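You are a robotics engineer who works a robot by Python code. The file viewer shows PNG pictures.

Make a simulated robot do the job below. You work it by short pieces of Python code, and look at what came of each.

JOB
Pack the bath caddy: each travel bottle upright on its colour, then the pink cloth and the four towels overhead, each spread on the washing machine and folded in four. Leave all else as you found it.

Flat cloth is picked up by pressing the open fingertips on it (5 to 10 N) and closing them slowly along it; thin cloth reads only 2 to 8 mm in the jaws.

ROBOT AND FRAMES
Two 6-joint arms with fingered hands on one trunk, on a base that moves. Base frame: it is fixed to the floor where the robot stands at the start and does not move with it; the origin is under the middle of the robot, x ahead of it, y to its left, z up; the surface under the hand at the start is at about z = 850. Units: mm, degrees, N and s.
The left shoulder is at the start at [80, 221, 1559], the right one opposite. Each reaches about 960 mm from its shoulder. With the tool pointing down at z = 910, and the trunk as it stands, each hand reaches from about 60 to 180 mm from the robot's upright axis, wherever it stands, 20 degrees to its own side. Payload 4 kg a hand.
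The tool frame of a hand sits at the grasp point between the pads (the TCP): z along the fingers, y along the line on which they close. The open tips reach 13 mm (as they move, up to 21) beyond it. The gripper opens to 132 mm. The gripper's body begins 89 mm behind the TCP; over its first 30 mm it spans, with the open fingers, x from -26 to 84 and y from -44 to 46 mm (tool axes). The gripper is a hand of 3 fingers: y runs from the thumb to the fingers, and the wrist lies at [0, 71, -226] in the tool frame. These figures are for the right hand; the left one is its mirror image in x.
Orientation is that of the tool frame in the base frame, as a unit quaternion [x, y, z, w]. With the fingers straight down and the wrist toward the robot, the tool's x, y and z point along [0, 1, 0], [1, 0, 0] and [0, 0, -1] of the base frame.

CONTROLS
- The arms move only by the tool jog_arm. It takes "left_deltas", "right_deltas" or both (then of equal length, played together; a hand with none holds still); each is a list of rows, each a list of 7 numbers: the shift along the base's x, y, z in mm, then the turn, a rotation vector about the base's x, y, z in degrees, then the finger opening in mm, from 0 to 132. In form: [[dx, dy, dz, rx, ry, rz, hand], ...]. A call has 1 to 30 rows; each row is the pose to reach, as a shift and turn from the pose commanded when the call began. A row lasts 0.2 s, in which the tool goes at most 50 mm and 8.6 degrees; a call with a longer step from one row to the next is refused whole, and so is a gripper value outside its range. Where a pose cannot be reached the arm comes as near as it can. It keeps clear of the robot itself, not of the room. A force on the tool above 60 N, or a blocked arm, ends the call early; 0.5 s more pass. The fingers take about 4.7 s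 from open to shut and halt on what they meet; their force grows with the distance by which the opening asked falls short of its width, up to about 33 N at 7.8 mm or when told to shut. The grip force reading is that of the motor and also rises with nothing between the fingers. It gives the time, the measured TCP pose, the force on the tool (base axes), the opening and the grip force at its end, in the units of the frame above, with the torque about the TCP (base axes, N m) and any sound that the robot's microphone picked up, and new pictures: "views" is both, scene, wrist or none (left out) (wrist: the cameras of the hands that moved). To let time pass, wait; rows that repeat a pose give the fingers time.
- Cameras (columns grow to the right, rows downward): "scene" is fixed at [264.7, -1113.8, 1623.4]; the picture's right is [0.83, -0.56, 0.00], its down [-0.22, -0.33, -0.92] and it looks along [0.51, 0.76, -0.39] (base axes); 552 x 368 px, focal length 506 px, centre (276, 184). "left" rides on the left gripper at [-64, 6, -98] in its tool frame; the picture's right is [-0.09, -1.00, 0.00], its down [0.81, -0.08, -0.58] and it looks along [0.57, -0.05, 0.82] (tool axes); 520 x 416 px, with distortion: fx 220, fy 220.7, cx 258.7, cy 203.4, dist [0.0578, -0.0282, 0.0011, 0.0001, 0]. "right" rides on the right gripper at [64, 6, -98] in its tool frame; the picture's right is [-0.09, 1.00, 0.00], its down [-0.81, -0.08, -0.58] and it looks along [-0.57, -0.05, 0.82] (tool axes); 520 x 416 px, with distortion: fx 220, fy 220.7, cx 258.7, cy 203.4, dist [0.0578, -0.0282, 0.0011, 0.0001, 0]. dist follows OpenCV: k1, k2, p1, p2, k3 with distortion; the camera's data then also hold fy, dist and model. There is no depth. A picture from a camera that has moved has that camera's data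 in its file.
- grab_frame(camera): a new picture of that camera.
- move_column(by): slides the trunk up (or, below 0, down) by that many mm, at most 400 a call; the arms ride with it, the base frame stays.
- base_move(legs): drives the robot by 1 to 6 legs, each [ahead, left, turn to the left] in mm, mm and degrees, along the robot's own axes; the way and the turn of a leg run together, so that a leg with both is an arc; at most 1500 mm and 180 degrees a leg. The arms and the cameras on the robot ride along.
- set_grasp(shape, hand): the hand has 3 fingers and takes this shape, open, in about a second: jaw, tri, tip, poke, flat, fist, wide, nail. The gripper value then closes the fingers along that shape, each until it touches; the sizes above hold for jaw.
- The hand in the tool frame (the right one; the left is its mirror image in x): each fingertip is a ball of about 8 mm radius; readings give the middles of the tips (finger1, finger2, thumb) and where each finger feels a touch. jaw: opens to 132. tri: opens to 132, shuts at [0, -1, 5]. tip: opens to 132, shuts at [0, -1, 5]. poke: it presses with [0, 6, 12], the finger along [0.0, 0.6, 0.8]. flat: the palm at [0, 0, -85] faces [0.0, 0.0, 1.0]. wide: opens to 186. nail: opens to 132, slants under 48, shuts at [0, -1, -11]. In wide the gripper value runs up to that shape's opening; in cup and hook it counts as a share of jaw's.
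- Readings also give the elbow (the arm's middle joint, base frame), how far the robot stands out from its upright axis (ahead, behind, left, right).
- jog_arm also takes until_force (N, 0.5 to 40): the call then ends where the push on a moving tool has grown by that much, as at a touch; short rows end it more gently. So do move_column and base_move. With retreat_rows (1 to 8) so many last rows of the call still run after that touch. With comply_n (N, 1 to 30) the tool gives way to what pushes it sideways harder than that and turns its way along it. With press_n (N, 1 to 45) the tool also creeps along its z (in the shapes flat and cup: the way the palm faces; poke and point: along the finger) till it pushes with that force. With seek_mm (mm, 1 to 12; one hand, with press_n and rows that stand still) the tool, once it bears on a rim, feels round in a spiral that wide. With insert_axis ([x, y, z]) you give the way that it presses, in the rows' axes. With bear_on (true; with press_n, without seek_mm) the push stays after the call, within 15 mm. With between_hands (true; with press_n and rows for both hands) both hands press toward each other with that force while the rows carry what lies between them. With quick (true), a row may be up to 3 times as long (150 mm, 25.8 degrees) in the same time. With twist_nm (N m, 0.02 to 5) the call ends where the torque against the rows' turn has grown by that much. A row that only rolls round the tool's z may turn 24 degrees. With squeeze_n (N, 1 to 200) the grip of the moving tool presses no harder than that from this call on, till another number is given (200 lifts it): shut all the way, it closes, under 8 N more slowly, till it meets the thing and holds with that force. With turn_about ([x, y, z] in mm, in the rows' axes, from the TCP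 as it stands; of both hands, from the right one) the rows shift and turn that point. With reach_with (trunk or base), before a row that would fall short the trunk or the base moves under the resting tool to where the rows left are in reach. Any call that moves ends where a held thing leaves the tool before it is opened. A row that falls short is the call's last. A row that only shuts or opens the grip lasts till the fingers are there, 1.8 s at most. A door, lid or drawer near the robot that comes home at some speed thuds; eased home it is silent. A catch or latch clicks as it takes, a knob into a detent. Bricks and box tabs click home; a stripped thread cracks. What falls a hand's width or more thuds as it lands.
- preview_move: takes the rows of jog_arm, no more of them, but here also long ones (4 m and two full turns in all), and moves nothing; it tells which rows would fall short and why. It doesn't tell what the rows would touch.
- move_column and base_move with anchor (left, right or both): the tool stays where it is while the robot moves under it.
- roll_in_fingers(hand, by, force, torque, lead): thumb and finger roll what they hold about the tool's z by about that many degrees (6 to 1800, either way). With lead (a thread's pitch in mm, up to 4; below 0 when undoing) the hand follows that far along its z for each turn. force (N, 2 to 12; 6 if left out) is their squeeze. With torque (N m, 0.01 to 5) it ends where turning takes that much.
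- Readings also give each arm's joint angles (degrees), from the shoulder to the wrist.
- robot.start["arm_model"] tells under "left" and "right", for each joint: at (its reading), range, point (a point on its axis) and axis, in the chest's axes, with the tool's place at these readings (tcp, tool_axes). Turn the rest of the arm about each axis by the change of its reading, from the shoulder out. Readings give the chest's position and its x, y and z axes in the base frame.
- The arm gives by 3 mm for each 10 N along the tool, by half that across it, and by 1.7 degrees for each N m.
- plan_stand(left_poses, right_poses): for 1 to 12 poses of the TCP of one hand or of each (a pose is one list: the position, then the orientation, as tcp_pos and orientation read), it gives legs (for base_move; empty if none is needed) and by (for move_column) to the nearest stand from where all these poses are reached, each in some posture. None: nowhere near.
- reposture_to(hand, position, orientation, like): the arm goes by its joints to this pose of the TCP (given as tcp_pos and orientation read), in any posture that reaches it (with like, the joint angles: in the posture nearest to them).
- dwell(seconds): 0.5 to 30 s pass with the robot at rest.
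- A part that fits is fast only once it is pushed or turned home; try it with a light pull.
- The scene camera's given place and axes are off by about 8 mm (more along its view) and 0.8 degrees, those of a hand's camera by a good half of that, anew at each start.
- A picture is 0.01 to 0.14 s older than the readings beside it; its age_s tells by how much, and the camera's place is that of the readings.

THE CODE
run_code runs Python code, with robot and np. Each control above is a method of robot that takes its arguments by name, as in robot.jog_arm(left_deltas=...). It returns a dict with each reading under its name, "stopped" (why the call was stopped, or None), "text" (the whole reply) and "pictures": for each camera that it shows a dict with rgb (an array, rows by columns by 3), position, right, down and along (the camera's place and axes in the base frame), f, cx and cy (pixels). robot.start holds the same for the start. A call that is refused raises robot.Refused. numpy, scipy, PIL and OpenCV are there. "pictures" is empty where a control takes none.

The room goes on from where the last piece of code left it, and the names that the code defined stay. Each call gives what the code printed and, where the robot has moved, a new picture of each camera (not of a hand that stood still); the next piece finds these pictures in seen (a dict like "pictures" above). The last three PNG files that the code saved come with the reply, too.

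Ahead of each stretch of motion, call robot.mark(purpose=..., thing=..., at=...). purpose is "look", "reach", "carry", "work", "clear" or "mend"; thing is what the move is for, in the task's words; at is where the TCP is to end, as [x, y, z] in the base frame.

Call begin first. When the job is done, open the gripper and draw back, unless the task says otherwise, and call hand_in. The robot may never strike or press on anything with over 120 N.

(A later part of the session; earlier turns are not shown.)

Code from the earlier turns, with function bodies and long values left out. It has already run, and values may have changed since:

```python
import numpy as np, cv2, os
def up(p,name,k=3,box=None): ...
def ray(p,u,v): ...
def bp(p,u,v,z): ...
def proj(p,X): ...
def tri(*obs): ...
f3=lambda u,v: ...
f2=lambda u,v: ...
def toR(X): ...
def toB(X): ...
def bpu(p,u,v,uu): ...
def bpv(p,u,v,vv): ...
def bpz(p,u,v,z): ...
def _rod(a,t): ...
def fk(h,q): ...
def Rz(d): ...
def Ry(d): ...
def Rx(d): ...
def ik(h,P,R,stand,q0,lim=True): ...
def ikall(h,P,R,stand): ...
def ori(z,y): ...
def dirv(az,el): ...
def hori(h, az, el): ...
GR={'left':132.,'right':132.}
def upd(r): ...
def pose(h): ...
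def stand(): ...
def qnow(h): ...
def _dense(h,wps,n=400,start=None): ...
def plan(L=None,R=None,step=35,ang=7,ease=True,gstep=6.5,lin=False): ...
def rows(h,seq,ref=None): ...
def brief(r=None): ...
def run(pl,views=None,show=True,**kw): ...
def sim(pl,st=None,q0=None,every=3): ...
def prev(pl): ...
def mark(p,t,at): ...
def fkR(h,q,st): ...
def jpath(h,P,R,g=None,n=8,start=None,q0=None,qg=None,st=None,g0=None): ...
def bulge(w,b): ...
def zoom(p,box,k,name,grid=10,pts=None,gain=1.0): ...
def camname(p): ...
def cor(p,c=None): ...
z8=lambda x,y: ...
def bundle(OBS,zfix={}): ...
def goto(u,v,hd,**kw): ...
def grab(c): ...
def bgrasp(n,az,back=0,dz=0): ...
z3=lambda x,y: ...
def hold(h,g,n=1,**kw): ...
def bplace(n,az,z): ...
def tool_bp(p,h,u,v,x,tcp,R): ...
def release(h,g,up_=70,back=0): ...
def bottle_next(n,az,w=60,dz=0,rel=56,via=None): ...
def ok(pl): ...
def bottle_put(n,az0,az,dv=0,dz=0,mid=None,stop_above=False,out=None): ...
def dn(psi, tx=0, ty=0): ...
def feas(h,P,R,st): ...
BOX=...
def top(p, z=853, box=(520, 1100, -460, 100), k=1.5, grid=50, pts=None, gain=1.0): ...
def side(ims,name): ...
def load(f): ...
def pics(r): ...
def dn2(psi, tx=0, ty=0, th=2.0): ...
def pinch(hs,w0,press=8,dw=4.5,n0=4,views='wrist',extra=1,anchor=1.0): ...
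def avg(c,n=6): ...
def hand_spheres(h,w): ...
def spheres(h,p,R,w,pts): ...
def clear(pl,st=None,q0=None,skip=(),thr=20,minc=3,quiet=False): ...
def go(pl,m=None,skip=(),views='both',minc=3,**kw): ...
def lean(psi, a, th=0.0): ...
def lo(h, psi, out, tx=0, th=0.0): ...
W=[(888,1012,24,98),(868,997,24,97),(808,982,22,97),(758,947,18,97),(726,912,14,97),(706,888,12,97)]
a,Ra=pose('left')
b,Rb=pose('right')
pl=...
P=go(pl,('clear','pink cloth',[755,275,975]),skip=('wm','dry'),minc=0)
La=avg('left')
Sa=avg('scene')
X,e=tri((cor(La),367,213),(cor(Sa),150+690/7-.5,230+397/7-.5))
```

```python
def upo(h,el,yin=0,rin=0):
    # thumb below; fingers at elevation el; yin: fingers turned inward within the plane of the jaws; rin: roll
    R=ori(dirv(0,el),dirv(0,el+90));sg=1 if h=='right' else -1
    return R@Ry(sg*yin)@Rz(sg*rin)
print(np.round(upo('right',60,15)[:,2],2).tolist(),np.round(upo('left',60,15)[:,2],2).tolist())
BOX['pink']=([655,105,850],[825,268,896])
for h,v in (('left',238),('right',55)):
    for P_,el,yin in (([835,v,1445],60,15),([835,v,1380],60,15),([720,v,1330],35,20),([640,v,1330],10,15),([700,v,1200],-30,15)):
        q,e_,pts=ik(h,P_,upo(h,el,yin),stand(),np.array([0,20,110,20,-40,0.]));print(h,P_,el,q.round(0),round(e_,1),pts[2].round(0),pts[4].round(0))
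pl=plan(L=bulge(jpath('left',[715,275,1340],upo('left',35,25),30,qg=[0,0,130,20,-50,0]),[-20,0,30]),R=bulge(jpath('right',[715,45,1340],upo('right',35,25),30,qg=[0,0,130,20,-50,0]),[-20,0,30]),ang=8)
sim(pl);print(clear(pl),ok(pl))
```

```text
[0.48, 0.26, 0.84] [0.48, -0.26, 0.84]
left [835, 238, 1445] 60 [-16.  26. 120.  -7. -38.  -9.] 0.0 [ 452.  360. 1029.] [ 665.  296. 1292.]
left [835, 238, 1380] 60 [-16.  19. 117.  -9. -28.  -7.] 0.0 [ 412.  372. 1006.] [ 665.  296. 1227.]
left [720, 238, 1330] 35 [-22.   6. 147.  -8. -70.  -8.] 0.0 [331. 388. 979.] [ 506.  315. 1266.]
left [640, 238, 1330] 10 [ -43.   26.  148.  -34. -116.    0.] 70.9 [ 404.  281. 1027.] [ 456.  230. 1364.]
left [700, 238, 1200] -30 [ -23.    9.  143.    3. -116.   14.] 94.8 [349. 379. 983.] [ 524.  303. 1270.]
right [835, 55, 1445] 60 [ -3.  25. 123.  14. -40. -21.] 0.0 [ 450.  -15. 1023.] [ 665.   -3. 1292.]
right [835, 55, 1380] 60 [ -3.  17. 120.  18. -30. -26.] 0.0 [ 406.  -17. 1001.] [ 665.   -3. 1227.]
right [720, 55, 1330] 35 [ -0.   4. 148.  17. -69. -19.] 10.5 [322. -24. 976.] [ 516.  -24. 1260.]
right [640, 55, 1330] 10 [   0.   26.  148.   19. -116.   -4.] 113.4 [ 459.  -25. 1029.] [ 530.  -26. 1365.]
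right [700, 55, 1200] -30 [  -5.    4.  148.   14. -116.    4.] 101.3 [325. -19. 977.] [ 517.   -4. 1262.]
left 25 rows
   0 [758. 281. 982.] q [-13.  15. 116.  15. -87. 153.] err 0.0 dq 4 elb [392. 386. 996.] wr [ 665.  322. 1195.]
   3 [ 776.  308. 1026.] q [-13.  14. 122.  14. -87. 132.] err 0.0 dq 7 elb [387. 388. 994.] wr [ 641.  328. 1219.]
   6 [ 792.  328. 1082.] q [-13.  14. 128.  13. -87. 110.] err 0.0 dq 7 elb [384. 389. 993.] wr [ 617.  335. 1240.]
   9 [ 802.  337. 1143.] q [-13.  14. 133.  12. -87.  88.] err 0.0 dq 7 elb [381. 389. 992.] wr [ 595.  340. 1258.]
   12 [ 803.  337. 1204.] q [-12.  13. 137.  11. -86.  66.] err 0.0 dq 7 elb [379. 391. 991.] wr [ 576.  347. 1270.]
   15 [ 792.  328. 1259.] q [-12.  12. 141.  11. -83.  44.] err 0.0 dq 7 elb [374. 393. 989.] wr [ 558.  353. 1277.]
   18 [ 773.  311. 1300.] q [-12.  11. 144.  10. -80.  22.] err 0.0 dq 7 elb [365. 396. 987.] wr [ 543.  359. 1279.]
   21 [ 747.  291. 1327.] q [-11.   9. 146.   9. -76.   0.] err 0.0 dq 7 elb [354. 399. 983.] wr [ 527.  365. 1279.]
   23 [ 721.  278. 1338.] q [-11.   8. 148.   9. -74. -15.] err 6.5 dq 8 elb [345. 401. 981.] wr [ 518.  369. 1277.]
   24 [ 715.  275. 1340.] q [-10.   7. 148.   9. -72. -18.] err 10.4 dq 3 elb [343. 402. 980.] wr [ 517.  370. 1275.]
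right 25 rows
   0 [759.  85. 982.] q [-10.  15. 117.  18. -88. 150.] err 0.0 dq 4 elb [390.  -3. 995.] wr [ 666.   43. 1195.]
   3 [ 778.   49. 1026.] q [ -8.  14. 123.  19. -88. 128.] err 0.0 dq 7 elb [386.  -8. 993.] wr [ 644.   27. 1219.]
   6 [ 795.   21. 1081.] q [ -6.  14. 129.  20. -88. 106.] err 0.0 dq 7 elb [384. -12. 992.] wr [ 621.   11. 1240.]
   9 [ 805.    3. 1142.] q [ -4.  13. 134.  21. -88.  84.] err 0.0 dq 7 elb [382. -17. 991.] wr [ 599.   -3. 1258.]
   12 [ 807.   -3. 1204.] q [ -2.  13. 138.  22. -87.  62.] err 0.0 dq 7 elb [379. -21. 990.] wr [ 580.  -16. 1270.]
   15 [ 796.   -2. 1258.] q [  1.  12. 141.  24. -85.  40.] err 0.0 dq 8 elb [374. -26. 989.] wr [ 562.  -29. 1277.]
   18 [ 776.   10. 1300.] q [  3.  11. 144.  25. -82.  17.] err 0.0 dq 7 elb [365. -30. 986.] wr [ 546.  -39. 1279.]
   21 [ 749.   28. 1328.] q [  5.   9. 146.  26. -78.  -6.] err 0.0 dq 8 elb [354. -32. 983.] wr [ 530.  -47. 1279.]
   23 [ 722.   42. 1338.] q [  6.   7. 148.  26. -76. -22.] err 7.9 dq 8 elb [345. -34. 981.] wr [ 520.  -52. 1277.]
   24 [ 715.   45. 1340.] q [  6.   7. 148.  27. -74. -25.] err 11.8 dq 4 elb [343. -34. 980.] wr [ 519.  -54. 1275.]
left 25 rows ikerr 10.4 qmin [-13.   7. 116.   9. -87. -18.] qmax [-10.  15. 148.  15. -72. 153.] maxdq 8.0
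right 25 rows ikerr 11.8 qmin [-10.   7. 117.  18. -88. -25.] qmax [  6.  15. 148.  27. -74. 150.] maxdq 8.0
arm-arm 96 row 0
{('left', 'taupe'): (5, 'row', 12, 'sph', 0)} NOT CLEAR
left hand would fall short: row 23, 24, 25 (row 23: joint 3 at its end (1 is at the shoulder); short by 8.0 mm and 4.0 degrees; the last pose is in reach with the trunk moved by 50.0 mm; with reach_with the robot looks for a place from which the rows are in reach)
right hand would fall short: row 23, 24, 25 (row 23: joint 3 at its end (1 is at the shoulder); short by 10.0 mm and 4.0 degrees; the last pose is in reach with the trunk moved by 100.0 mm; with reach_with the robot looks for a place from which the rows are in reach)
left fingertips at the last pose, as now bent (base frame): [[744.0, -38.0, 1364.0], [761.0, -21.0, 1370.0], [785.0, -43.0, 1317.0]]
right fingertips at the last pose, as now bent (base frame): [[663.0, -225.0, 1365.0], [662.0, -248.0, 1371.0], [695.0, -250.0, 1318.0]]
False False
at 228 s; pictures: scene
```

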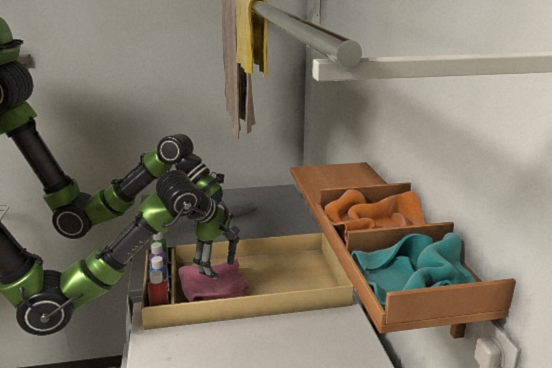

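```python
for cz in (1450,1500):
  st=(178,196,0,cz);print('chest',cz)
  for h,v in (('left',238),('right',55)):
    for P_,el,yin in (([835,v,1447],50,15),([835,v,1390],50,15),([770,v,1350],40,20),([760,v,1260],15,15),([745,v,1200],0,15)):
        q,e_,pts=ik(h,P_,upo(h,el,yin),st,np.array([0,20,110,10,-40,0.]));print(h,P_,el,q.round(0),round(e_,1),pts[2].round(0),pts[4].round(0))
  st=(178,-170,0,cz)
  for P_,el,yin in (([860,-80,1130],-10,15),([860,-80,1130],-20,15),([760,-80,1080],-25,15),([650,-80,960],-40,15),([595,-80,872],-48,15)):
        q,e_,pts=ik('left',P_,upo('left',el,yin),st,np.array([0,20,110,10,-40,0.]));print('lay',P_,el,q.round(0),round(e_,1),pts[2].round(0),pts[4].round(0))
```

```text
chest 1450
left [835, 238, 1447] 50 [-17.  16. 121.  -9. -39.  -5.] 0.0 [ 392.  375. 1101.] [ 641.  296. 1326.]
left [835, 238, 1390] 50 [-17.  11. 117. -12. -29.  -2.] 0.0 [ 361.  385. 1089.] [ 641.  296. 1269.]
left [770, 238, 1350] 40 [-19.  -1. 131.  -5. -42.  -9.] 0.0 [ 292.  406. 1075.] [ 562.  315. 1268.]
left [760, 238, 1260] 15 [-24.  -3. 135. -11. -68.   5.] 0.0 [ 274.  410. 1074.] [ 531.  296. 1272.]
left [745, 238, 1200] 0 [-24.  -4. 135.  -7. -82.   7.] 0.0 [ 270.  412. 1074.] [ 527.  296. 1271.]
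right [835, 55, 1447] 50 [ -3.  14. 124.  13. -40. -20.] 0.0 [ 385.  -18. 1096.] [ 641.   -3. 1326.]
right [835, 55, 1390] 50 [ -3.   8. 120.  16. -31. -24.] 0.0 [ 350.  -20. 1085.] [ 641.   -3. 1269.]
right [770, 55, 1350] 40 [ -0.  -3. 133.  21. -44. -29.] 0.0 [ 278.  -25. 1074.] [ 562.  -22. 1268.]
right [760, 55, 1260] 15 [ -4.  -7. 138.   8. -67. -11.] 0.0 [ 251.  -25. 1074.] [ 531.   -3. 1272.]
right [745, 55, 1200] 0 [ -5.  -8. 139.   8. -82.  -8.] 0.0 [ 246.  -26. 1074.] [ 527.   -3. 1271.]
lay [860, -80, 1130] -10 [-10.   9. 113.   5. -82.  -2.] 0.0 [ 354.   34. 1086.] [ 658.  -22. 1238.]
lay [860, -80, 1130] -20 [-10.  14. 112.   7. -96.  -0.] 0.0 [ 387.   29. 1097.] [ 679.  -22. 1271.]
lay [760, -80, 1080] -25 [-12.  -0. 124.   6. -98.   2.] 0.0 [ 295.   43. 1075.] [ 592.  -22. 1236.]
lay [650, -80, 960] -40 [-15. -14. 123.   9. -97.   6.] 0.0 [ 205.   65. 1078.] [ 529.  -22. 1154.]
lay [595, -80, 872] -48 [-17. -20. 115.  11. -92.   7.] 0.0 [ 172.   77. 1084.] [ 502.  -22. 1081.]
chest 1500
left [835, 238, 1447] 50 [-17.  11. 118. -12. -31.  -2.] 0.0 [ 364.  384. 1140.] [ 641.  296. 1326.]
left [835, 238, 1390] 50 [-17.   7. 112. -16. -21.   3.] 0.0 [ 339.  392. 1133.] [ 641.  296. 1269.]
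left [770, 238, 1350] 40 [-19.  -5. 126.  -6. -33.  -7.] 0.0 [ 266.  415. 1124.] [ 562.  315. 1268.]
left [760, 238, 1260] 15 [-24.  -8. 129. -12. -58.   7.] 0.0 [ 247.  422. 1124.] [ 531.  296. 1272.]
left [745, 238, 1200] 0 [-24.  -8. 130.  -7. -72.   8.] 0.0 [ 243.  424. 1124.] [ 527.  296. 1271.]
right [835, 55, 1447] 50 [ -3.   9. 121.  16. -32. -24.] 0.0 [ 354.  -19. 1136.] [ 641.   -3. 1326.]
right [835, 55, 1390] 50 [ -3.   4. 115.  22. -23. -31.] 0.0 [ 326.  -21. 1130.] [ 641.   -3. 1269.]
right [770, 55, 1350] 40 [ -0.  -7. 128.  26. -36. -35.] 0.0 [ 250.  -25. 1124.] [ 562.  -22. 1268.]
right [760, 55, 1260] 15 [ -4. -12. 133.   9. -57. -13.] 0.0 [ 221.  -28. 1125.] [ 531.   -3. 1272.]
right [745, 55, 1200] 0 [ -5. -12. 133.   8. -72.  -9.] 0.0 [ 216.  -28. 1126.] [ 527.   -3. 1271.]
lay [860, -80, 1130] -10 [-10.   6. 108.   5. -74.  -3.] 0.0 [ 335.   37. 1132.] [ 658.  -22. 1238.]
lay [860, -80, 1130] -20 [-10.  11. 108.   7. -88.  -1.] 0.0 [ 366.   32. 1140.] [ 679.  -22. 1271.]
lay [760, -80, 1080] -25 [-12.  -3. 119.   6. -90.   1.] 0.0 [ 275.   47. 1124.] [ 592.  -22. 1236.]
lay [650, -80, 960] -40 [-15. -16. 116.   9. -89.   5.] 0.0 [ 197.   67. 1129.] [ 529.  -22. 1154.]
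lay [595, -80, 872] -48 [-17. -19. 107.  11. -83.   6.] 0.0 [ 176.   76. 1133.] [ 502.  -22. 1081.]
at 228 s; pictures: none, as the robot has not moved
```

```python
mark('reach','yellow towel',[760,255,1345])
r=upd(robot.move_column(by=103));brief(r)
pl=plan(L=bulge(jpath('left',[755,255,1345],upo('left',40,20),28,qg=[-15,0,130,0,-42,-8]),[-55,-35,20]),R=bulge(jpath('right',[755,45,1345],upo('right',40,20),28,qg=[0,0,130,20,-44,-25]),[-35,20,20]),ang=8)
P=go(pl,minc=15)
if P:
    up(P['left'],'a.png',2);up(P['right'],'b.png',2)
```

```text
t 229.7 stopped None stand [ 178.6  196.5   -0.1 1447.9]
  left [ 755.2  275.6 1076.8] z [0.14, -0.01, -0.99] y [-0.76, 0.64, -0.11] w 42.4 gf 0.0 F [-0.2  0.  -0.8] q [-13.  16. 115.  16. -87. 157.]
  right [ 755.5   91.5 1077.3] z [0.14, 0.0, -0.99] y [-0.76, -0.65, -0.11] w 42.4 gf 0.1 F [ 0.3  0.6 -0.5] q [-10.  15. 116.  18. -88. 154.]
left 24 rows ikerr 0.0 qmin [-24.  -4. 116.  -5. -86. -11.] qmax [-14.  15. 135.  15. -42. 153.] maxdq 9.0
right 24 rows ikerr 0.0 qmin [-10.  -5. 117.  16. -87. -31.] qmax [  1.  15. 136.  24. -45. 150.] maxdq 9.0
arm-arm 87 row 18
{} GOOD
t 235.5 stopped None stand [ 178.6  196.5   -0.1 1447.9]
  left [ 754.6  254.8 1346.3] z [0.72, -0.35, 0.6] y [-0.64, -0.0, 0.77] w 28.9 gf 0.0 F [ 0.7 -1.2 -3.6] q [-16.  -3. 134.  -2. -42. -12.]
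  right [ 754.9   45.4 1345.5] z [0.72, 0.34, 0.61] y [-0.64, -0.0, 0.77] w 29.6 gf 0.0 F [0.3 4.7 0.8] q [  1.  -5. 136.  24. -45. -31.]
   | left joints allow a turn about the tool's z of: [140.0, -180.0]
   | right joints allow a turn about the tool's z of: [180.0, -130.0]
at 236 s; pictures: scene, right, left, a.png, b.png
```

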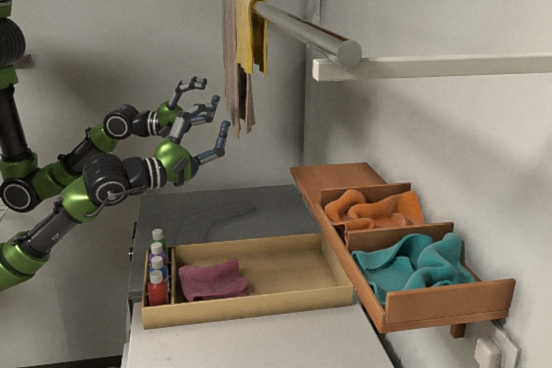

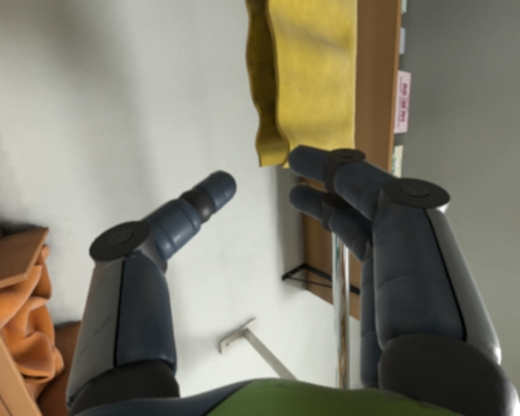

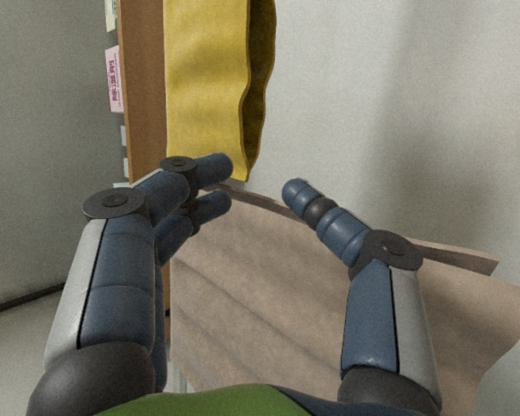

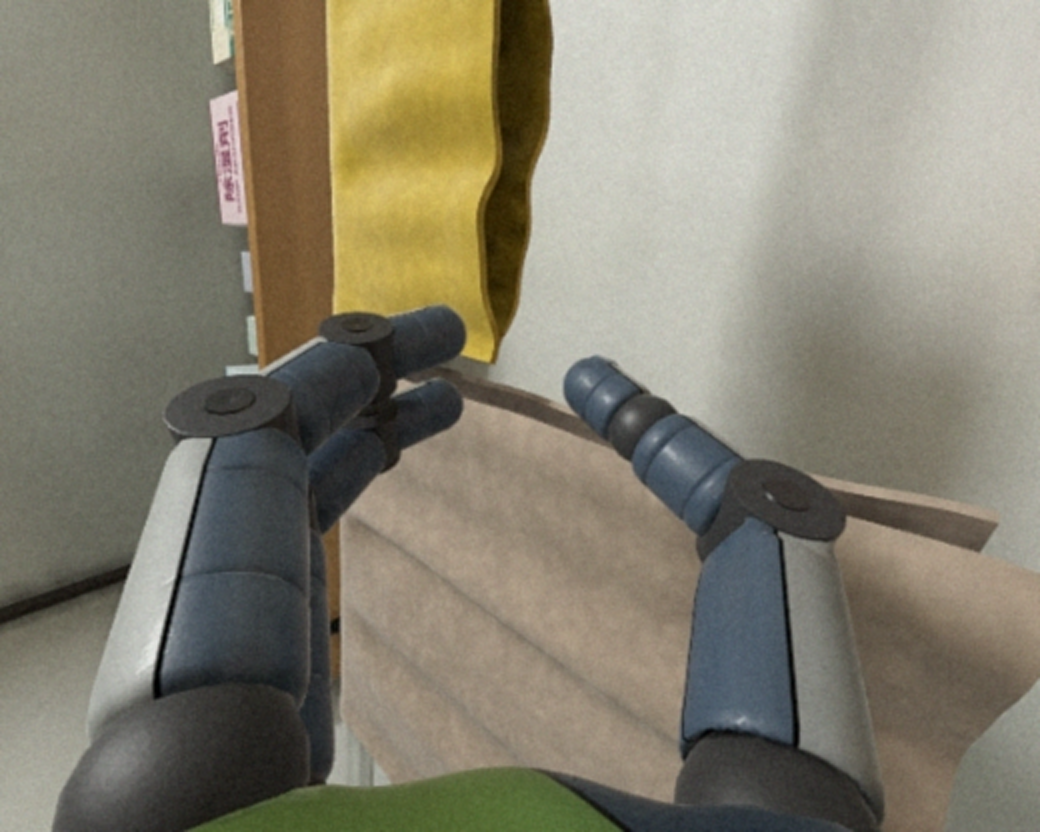

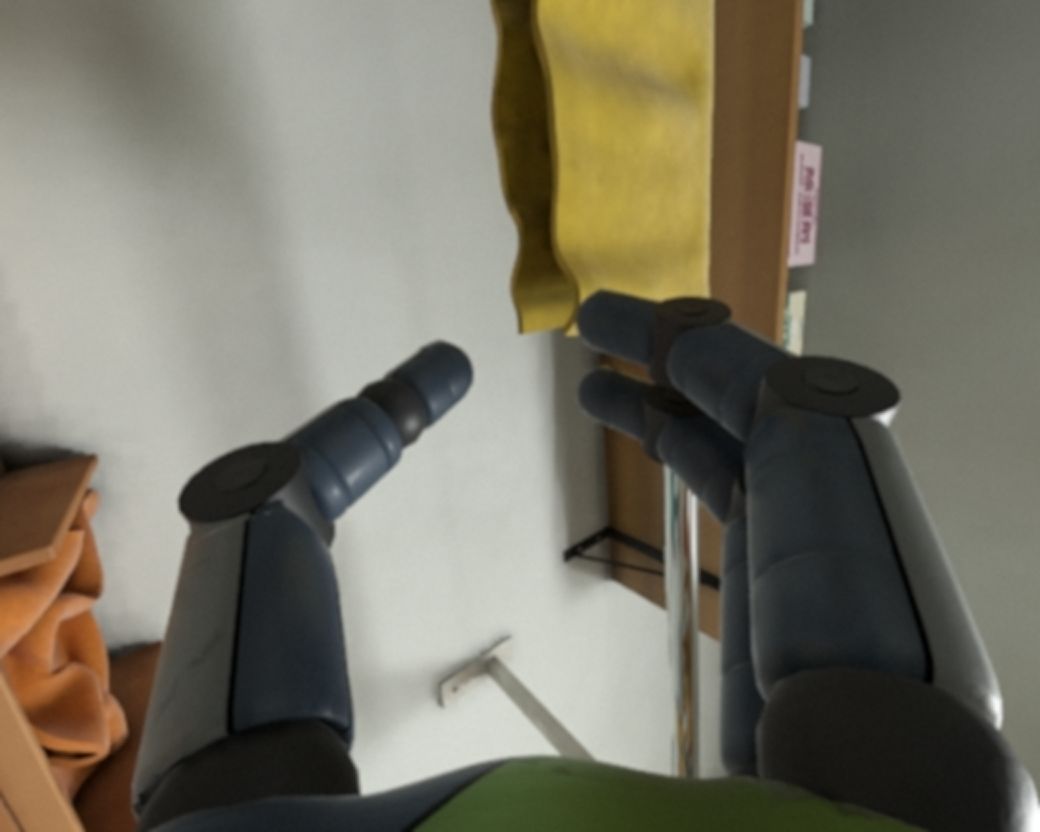

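```python
Ly,Ry_,Sy=avg('left',4),avg('right',4),avg('scene',6)
zoom(Sy,(215,30,285,90),14,'a.png',gain=1.2);zoom(Ly,(200,80,300,220),8,'b.png',gain=1.2);zoom(Ry_,(230,70,330,190),8,'c.png',gain=1.2)
def T(*o):
    X,e=tri(*[(cor(p),u,v) for p,u,v in o]);return toR(X),e
print('RF',T((Ry_,283.5,167.5),(Sy,*f3(754,220))));print('RB',T((Ry_,260,166.5),(Sy,*f3(795,231))))
print('LF',T((Ly,247,181),(Sy,*f3(712,188))));print('LB',T((Ly,247,181),(Sy,*f3(765,190))))
print('taupeB',T((Ly,499,261),(Sy,*f3(744,402))))
```

```text
RF (array([ 825.6,   42. , 1430.4]), [0.7, 0.7])
RB (array([ 852.6,   43.6, 1421.8]), [0.3, 0.3])
LF (array([ 825.6,  263. , 1412.5]), [1.1, 1.1])
LB (array([ 857.1,  264.4, 1420.5]), [15.7, 15.7])
taupeB (array([ 850.5,  282.7, 1230.3]), [0.8, 0.8])
at 236 s; pictures: a.png, b.png, c.png
```

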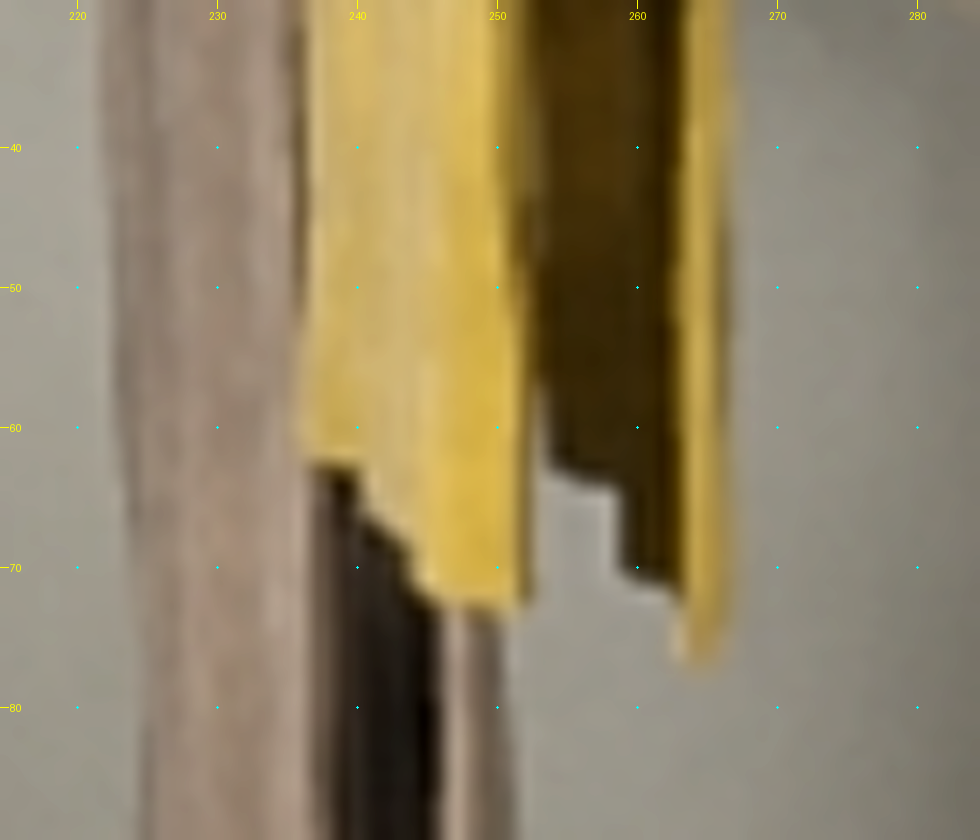

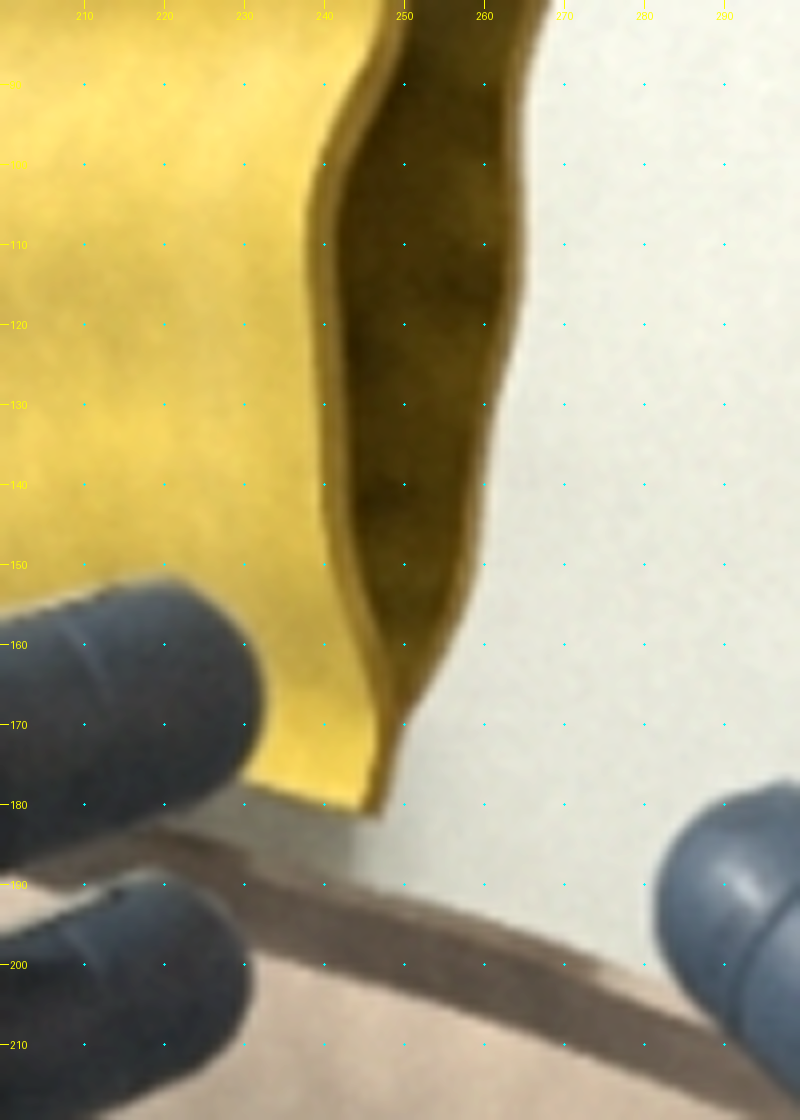

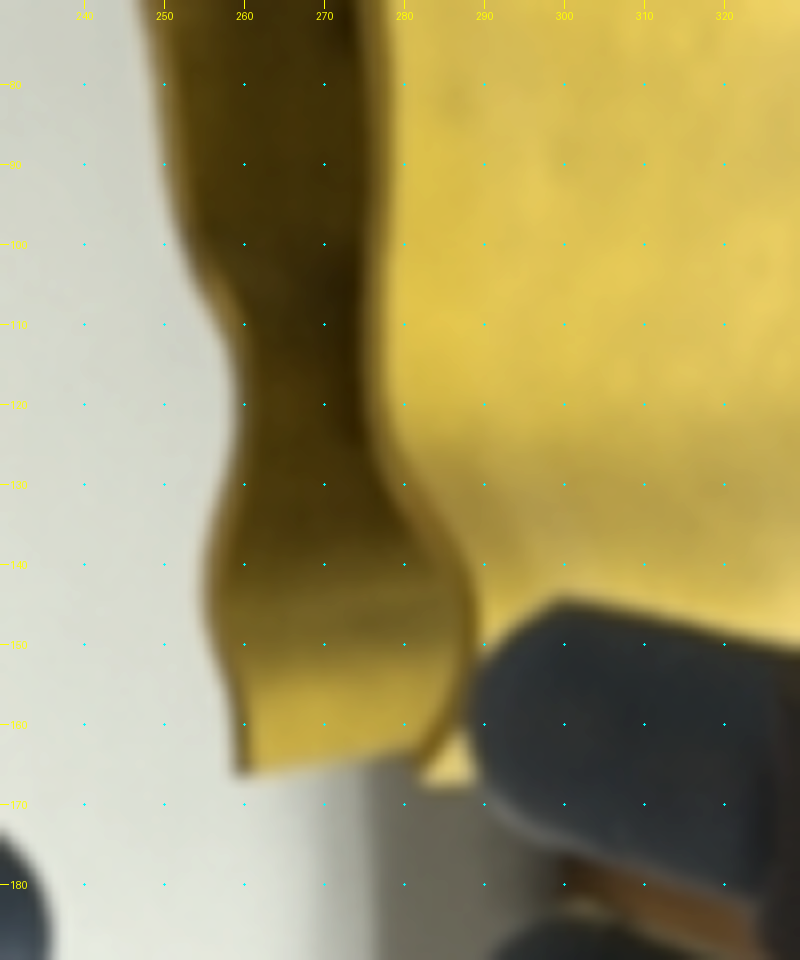

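```python
def edge(p,pts,zf):
    out=[]
    for u,v in pts:
        z=1420
        for _ in range(5): X=bpz(cor(p),u,v,z);z=zf(X[1])
        out.append(X.round(0).tolist())
    return out
zF=lambda v:1430-18*(v-42)/221;zB=lambda v:1422+16*(v-43)/221
print('R front',edge(Ry_,[(282.5,167),(286,158),(288,148),(286,138),(279,128),(276.5,115),(277,100),(277,85)],zF))
print('R back',edge(Ry_,[(260,166),(259,156),(256,143),(259,125),(258,110),(253,98),(249,80)],zB))
print('L front',edge(Ly,[(246.5,181),(247.5,167),(244,155),(241.5,140),(240,120),(240,105),(245,92)],zF))
print('L back',edge(Ly,[(250,167),(256,155),(258.5,140),(262,120),(264,105),(264,90)],zB))
```

```text
R front [[825.0, 43.0, 1430.0], [819.0, 52.0, 1429.0], [815.0, 61.0, 1428.0], [816.0, 70.0, 1428.0], [824.0, 80.0, 1427.0], [825.0, 92.0, 1426.0], [822.0, 104.0, 1425.0], [820.0, 116.0, 1424.0]]
R back [[852.0, 44.0, 1422.0], [854.0, 55.0, 1423.0], [858.0, 69.0, 1424.0], [852.0, 86.0, 1425.0], [853.0, 101.0, 1426.0], [861.0, 113.0, 1427.0], [866.0, 131.0, 1428.0]]
L front [[823.0, 263.0, 1412.0], [824.0, 249.0, 1413.0], [818.0, 238.0, 1414.0], [815.0, 225.0, 1415.0], [812.0, 208.0, 1416.0], [812.0, 196.0, 1417.0], [819.0, 185.0, 1418.0]]
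L back [[857.0, 253.0, 1437.0], [865.0, 240.0, 1436.0], [865.0, 223.0, 1435.0], [866.0, 201.0, 1433.0], [866.0, 186.0, 1432.0], [862.0, 172.0, 1431.0]]
at 236 s; pictures: none, as the robot has not moved
```

```python
RL=upo('left',52,12);RR=upo('right',52,12)
pl=plan(L=[([803,242,1375],RL,28),([818,240,1410],RL,28),([819,240,1437],RL,28)],R=[([800,62,1385],RR,28),([815,66,1424],RR,28),([816,66,1451],RR,28)],step=20)
P=go(pl,('reach','yellow towel',[819,240,1437]),skip=('yellow',),minc=0)
if P: zoom(P['left'],(150,80,400,330),3,'a.png',grid=0);zoom(P['right'],(150,80,400,330),3,'b.png',grid=0);zoom(P['scene'],(190,20,300,130),7,'c.png',grid=0)
```

```text
left 8 rows ikerr 0.0 qmin [-20.  -2. 119. -24. -39.  -9.] qmax [-17.  13. 131.  -4. -26.  10.] maxdq 8.0
right 8 rows ikerr 0.0 qmin [ -7.  -4. 124.   4. -41. -29.] qmax [ -0.  12. 134.  22. -27. -12.] maxdq 6.0
arm-arm 41 row 5
{('left', 'taupe'): (14, 'row', 3, 'sph', 12)} GOOD
t 237.8 stopped None stand [ 178.6  196.5   -0.1 1447.9]
  left [ 819.3  239.7 1436.3] z [0.6, -0.21, 0.77] y [-0.79, -0.0, 0.62] w 28.9 gf 0.1 F [ 0.7 -1.6 -3.2] q [-20.  13. 122. -18. -35.   3.]
  right [ 815.9   66.1 1451.4] z [0.6, 0.21, 0.77] y [-0.79, 0.0, 0.62] w 29.4 gf 0.0 F [-0.4  4.9  1.1] q [ -7.  12. 127.   4. -38. -12.]
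   | left joints allow a turn about the tool's z of: [140.0, -170.0]
   | right joints allow a turn about the tool's z of: [170.0, -140.0]
at 238 s; pictures: scene, right, left, a.png, b.png, c.png
```

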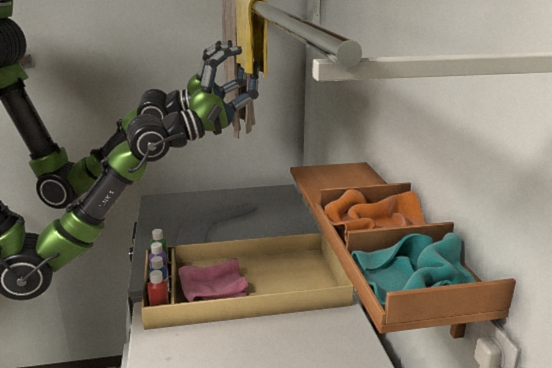

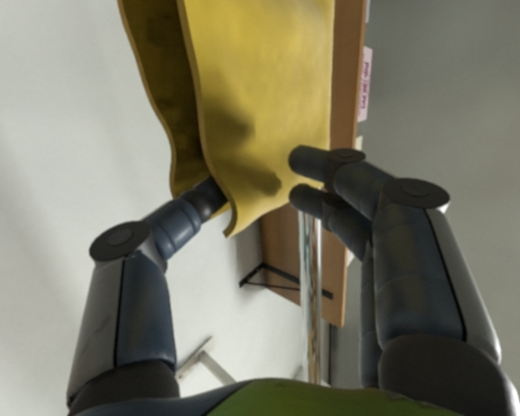

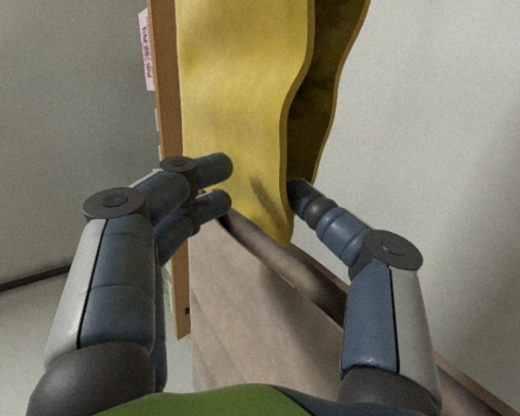

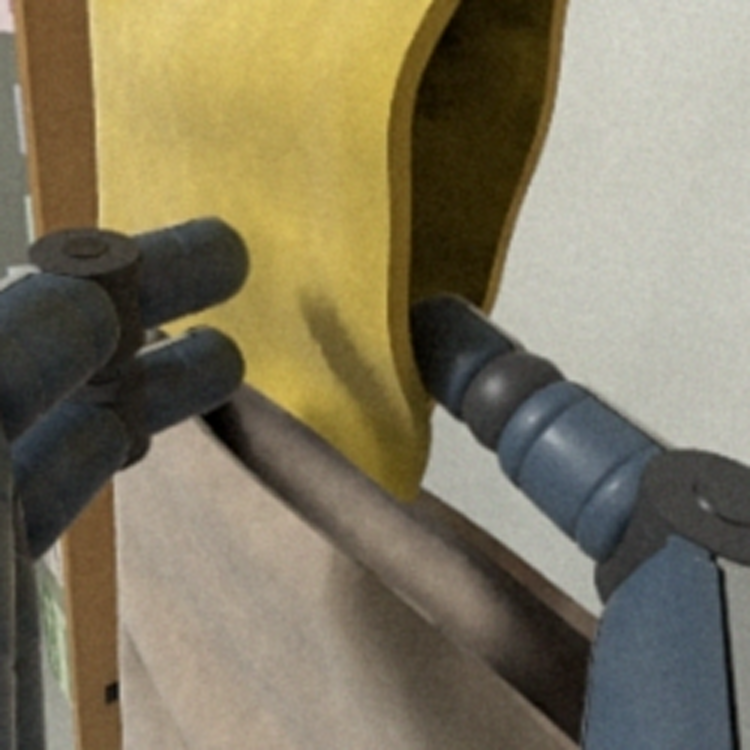

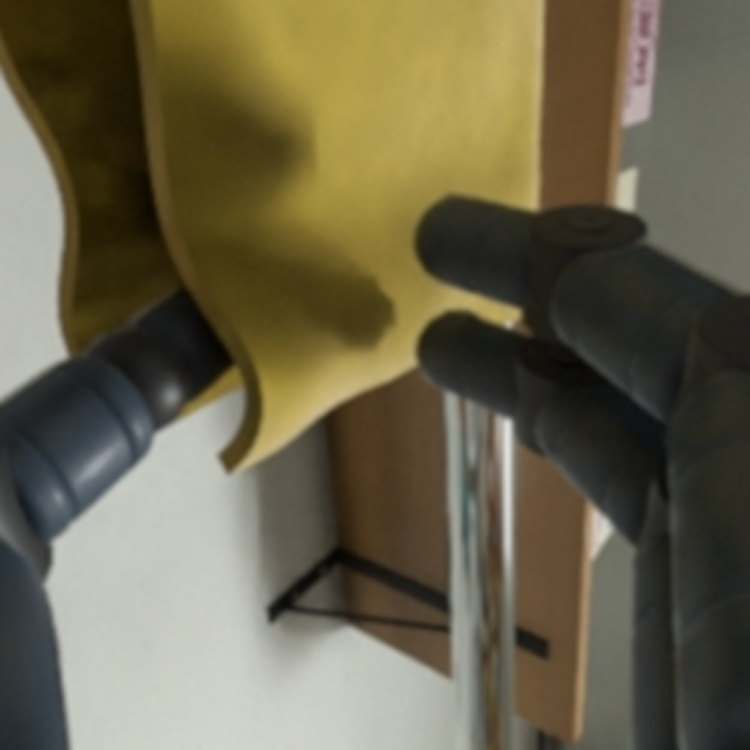

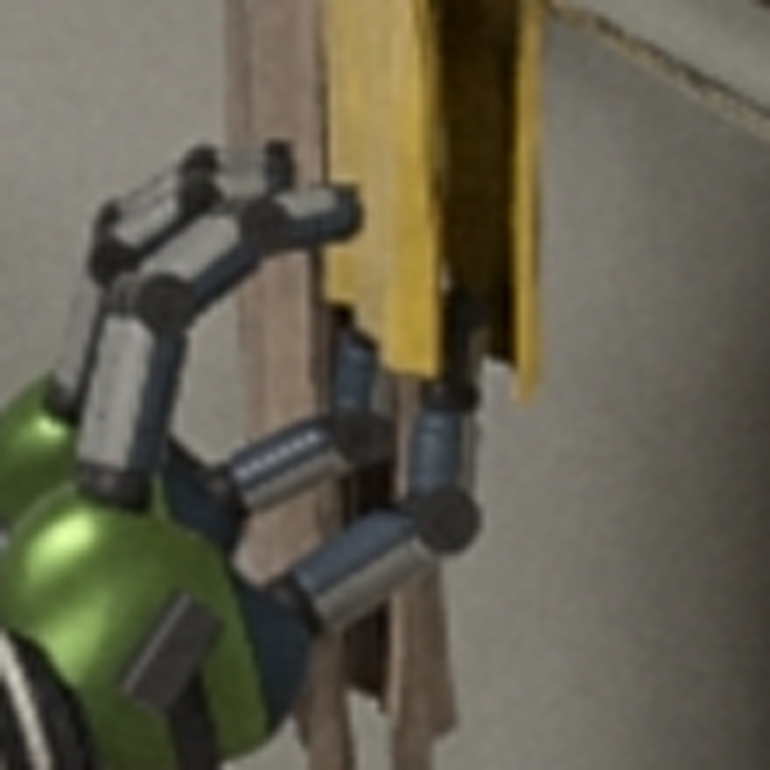

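```python
r=hold(['left','right'],0);brief(r);print(r['left_fingertips'],r['right_fingertips'])
if r['left_grip_width']>3.5 and r['right_grip_width']>3.5:
    W=[(785,1405,42,0),(745,1330,25,-8),(738,1265,10,-15),(750,1215,-3,-20)]
    pl=plan(L=[([u,240+dv,z],upo('left',el,12)) for u,z,el,dv in W],R=[([u,66+dv,z],upo('right',el,12)) for u,z,el,dv in W],step=24)
    P=go(pl,('carry','yellow towel',[750,220,1215]),skip=('yellow',),minc=0)
```

```text
t 240.3 stopped None stand [ 178.6  196.5   -0.1 1447.9]
  left [ 819.3  239.4 1436.7] z [0.6, -0.21, 0.77] y [-0.79, -0.0, 0.62] w 0.0 gf 33.0 F [ 0.8 -1.5 -3.1] q [-20.  13. 122. -18. -35.   3.]
  right [ 815.9   66.1 1451.3] z [0.6, 0.21, 0.77] y [-0.79, 0.0, 0.62] w 0.0 gf 32.8 F [-0.6  5.3  1.2] q [ -7.  12. 127.   4. -38. -12.]
   | left joints allow a turn about the tool's z of: [140.0, -170.0]
   | right joints allow a turn about the tool's z of: [170.0, -140.0]
[[-12.5, 5.0, 6.4], [12.2, 6.5, 6.0], [-0.1, -7.0, 5.0]] [[12.0, 6.4, 6.4], [-11.4, 4.7, 6.3], [0.2, -7.9, 4.9]]
at 240 s; pictures: scene, right, left
```

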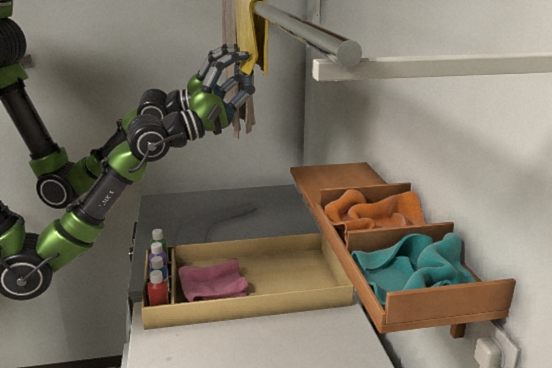

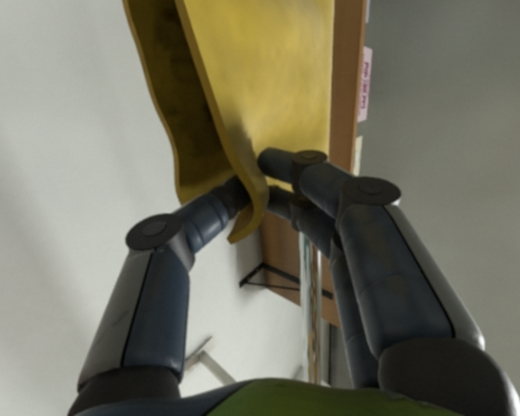

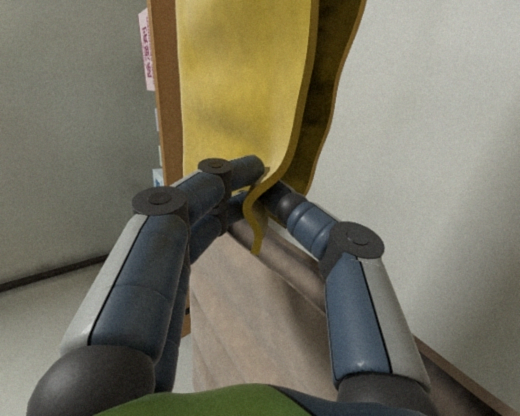

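```python
W=[(785,1405,42,0),(745,1330,25,-8),(738,1265,10,-15),(750,1215,-3,-20)]
pl=plan(L=[([u,240+dv,z],upo('left',el,12)) for u,z,el,dv in W],R=[([u,66+dv,z],upo('right',el,12)) for u,z,el,dv in W],step=22)
P=go(pl,('carry','yellow towel',[750,220,1215]),skip=('yellow',),minc=0)
```

```text
left 13 rows ikerr 0.0 qmin [-30.  -2. 124. -20. -91.   3.] qmax [-20.  12. 139. -12. -38.  12.] maxdq 5.0
right 13 rows ikerr 0.0 qmin [ -8.  -7. 129.   1. -90. -12.] qmax [ -5.  10. 144.   6. -40.  -4.] maxdq 6.0
arm-arm 40 row 2
{('left', 'taupe'): (16, 'row', 0, 'sph', 12)} GOOD
t 247.3 stopped None stand [ 178.6  196.5   -0.1 1447.9]
  left [ 749.9  220.2 1215.5] z [0.98, -0.2, -0.04] y [0.04, 0.0, 1.0] w 0.0 gf 33.2 F [ 0.1 -0.6 -3.6] q [-29.   2. 135. -12. -90.  12.]
  right [ 749.5   46.3 1215. ] z [0.98, 0.21, -0.05] y [0.05, 0.01, 1.0] w 0.0 gf 32.6 F [0.6 2.7 1. ] q [ -5.  -4. 141.   5. -90.  -5.]
   | left joints allow a turn about the tool's z of: [190.0, -140.0]
   | right joints allow a turn about the tool's z of: [180.0, -160.0]
at 247 s; pictures: scene, right, left
```

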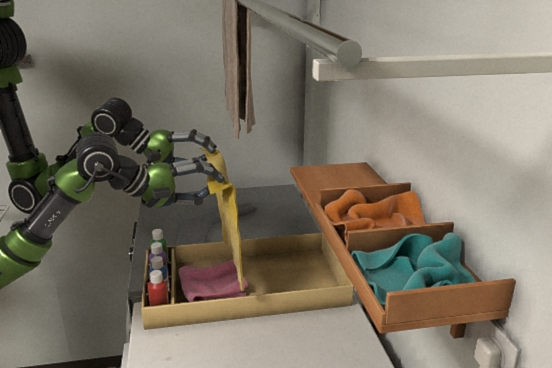

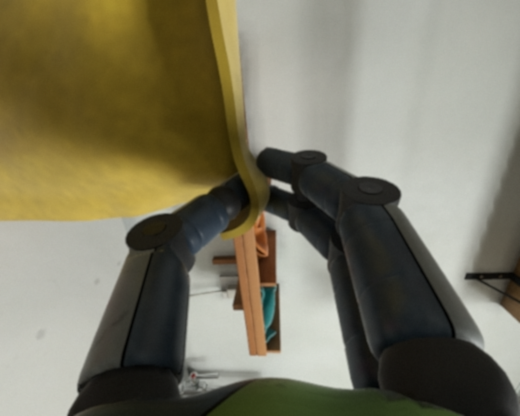

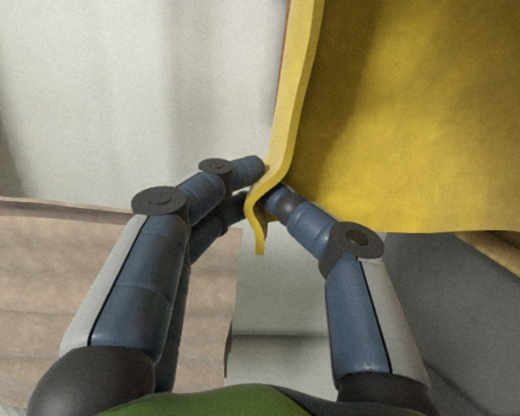

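```python
mark('carry','yellow towel',[630,-43,870])
r=goto(176,-130,0)
vc=stand()[1];print(vc)
W=[(820,1175,-8,-35),(872,1125,-14,-5),(852,1092,-18,0),(785,1055,-26,0),(702,982,-37,0),(648,908,-46,0),(626,870,-50,0)]
pl=plan(L=[([u,-130+87+dv,z],upo('left',el,12)) for u,z,el,dv in W],R=[([u,-130-87+dv,z],upo('right',el,12)) for u,z,el,dv in W],step=24)
P=go(pl,skip=('yellow',),minc=0)
```

```text
t 250.4 stopped None stand [ 174.6 -129.3    0.  1447.9]
  left [ 747.4 -108.1 1214.9] z [0.98, -0.21, -0.05] y [0.05, 0.0, 1.0] w 0.0 gf 32.7 F [-0.4 -0.4 -3.5] q [-29.   2. 135. -12. -91.  12.]
  right [ 746.2 -282.2 1215.2] z [0.98, 0.21, -0.05] y [0.05, 0.0, 1.0] w 0.0 gf 32.7 F [0.7 2.4 0.8] q [ -5.  -3. 141.   5. -90.  -4.]
-129.2865571139986
left 24 rows ikerr 0.0 qmin [-27. -13. 109. -10. -99.   2.] qmax [-12.  13. 133.   9. -87.  11.] maxdq 4.0
right 24 rows ikerr 0.0 qmin [-17. -13. 110.   3. -99.  -4.] qmax [ -5.  13. 138.   9. -87.  10.] maxdq 5.0
arm-arm 40 row 1
{('left', 'wm'): (4, 'row', 23, 'sph', 10), ('right', 'wm'): (4, 'row', 23, 'sph', 10)} GOOD
t 256.4 stopped None stand [ 174.6 -129.3    0.  1448. ]
  left [625.3 -41.4 870.3] z [0.63, -0.21, -0.75] y [0.77, 0.0, 0.64] w 0.0 gf 32.7 F [-0.3  0.3 -2.2] q [-17. -13. 111.   9. -96.  11.]
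  right [ 625.6 -215.1  870.7] z [0.63, 0.21, -0.75] y [0.76, -0.0, 0.64] w 0.0 gf 33.0 F [0.7 1.4 0.4] q [-18. -13. 111.   9. -96.  11.]
   | left joints allow a turn about the tool's z of: [190.0, -150.0]
   | right joints allow a turn about the tool's z of: [150.0, -190.0]
at 257 s; pictures: scene, right, left
```

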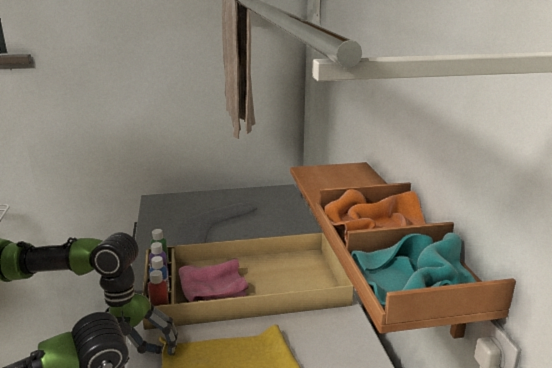

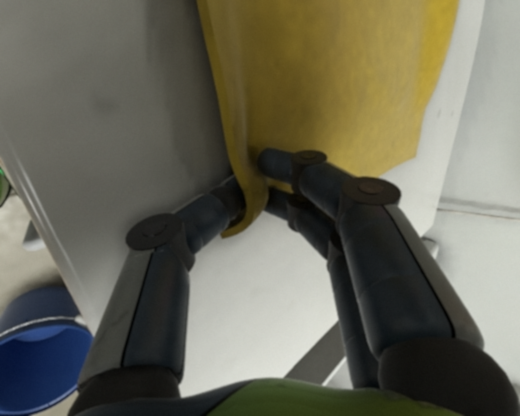

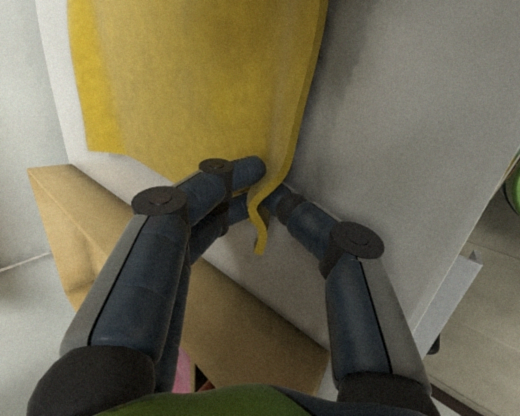

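```python
Sa=avg('scene');zoom(Sa,(150,300,330,368),8,'a.png',grid=0,gain=1.2)
side([top(P[h],z=853,box=(580,960,-300,40),k=2,gain=1.3) for h in ('left','right')]+[top(Sa,z=853,box=(580,960,-300,40),k=2)],'c.png')
```

```text
at 261 s; pictures: a.png
```

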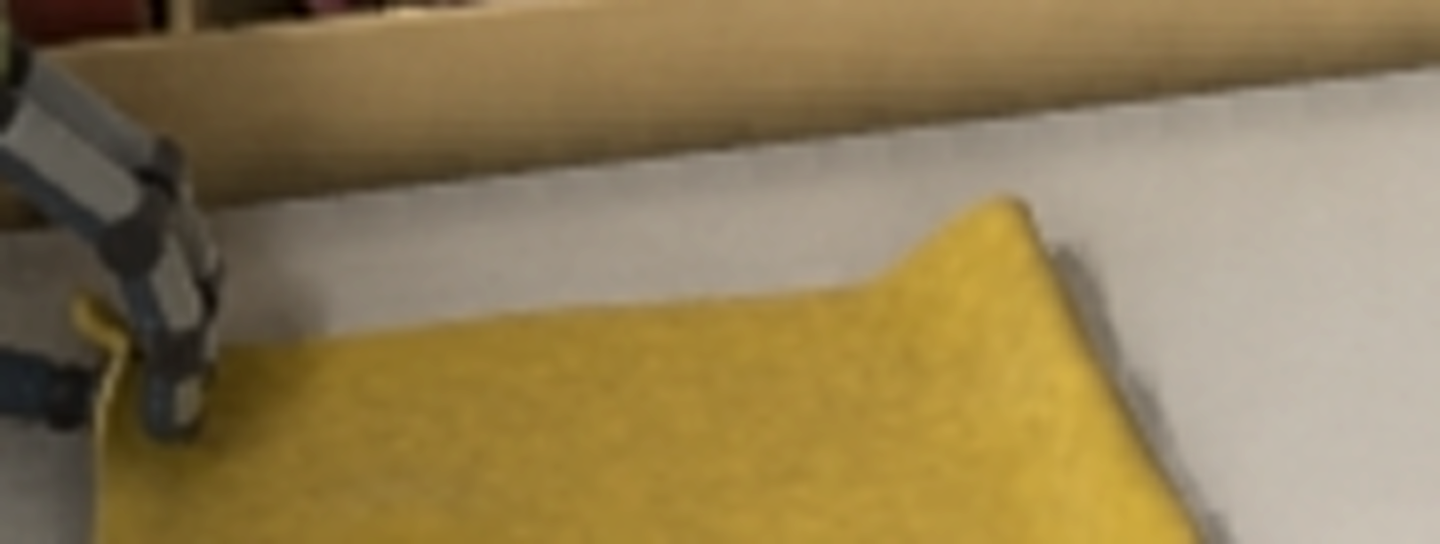

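```python
Sa=avg('scene',3)
side([top(grab(h),z=853,box=(580,960,-300,40),k=1.5,gain=1.3) for h in ('left','right')]+[top(Sa,z=853,box=(580,960,-300,40),k=1.5)],'d.png')
```

```text
at 265 s; pictures: d.png
```

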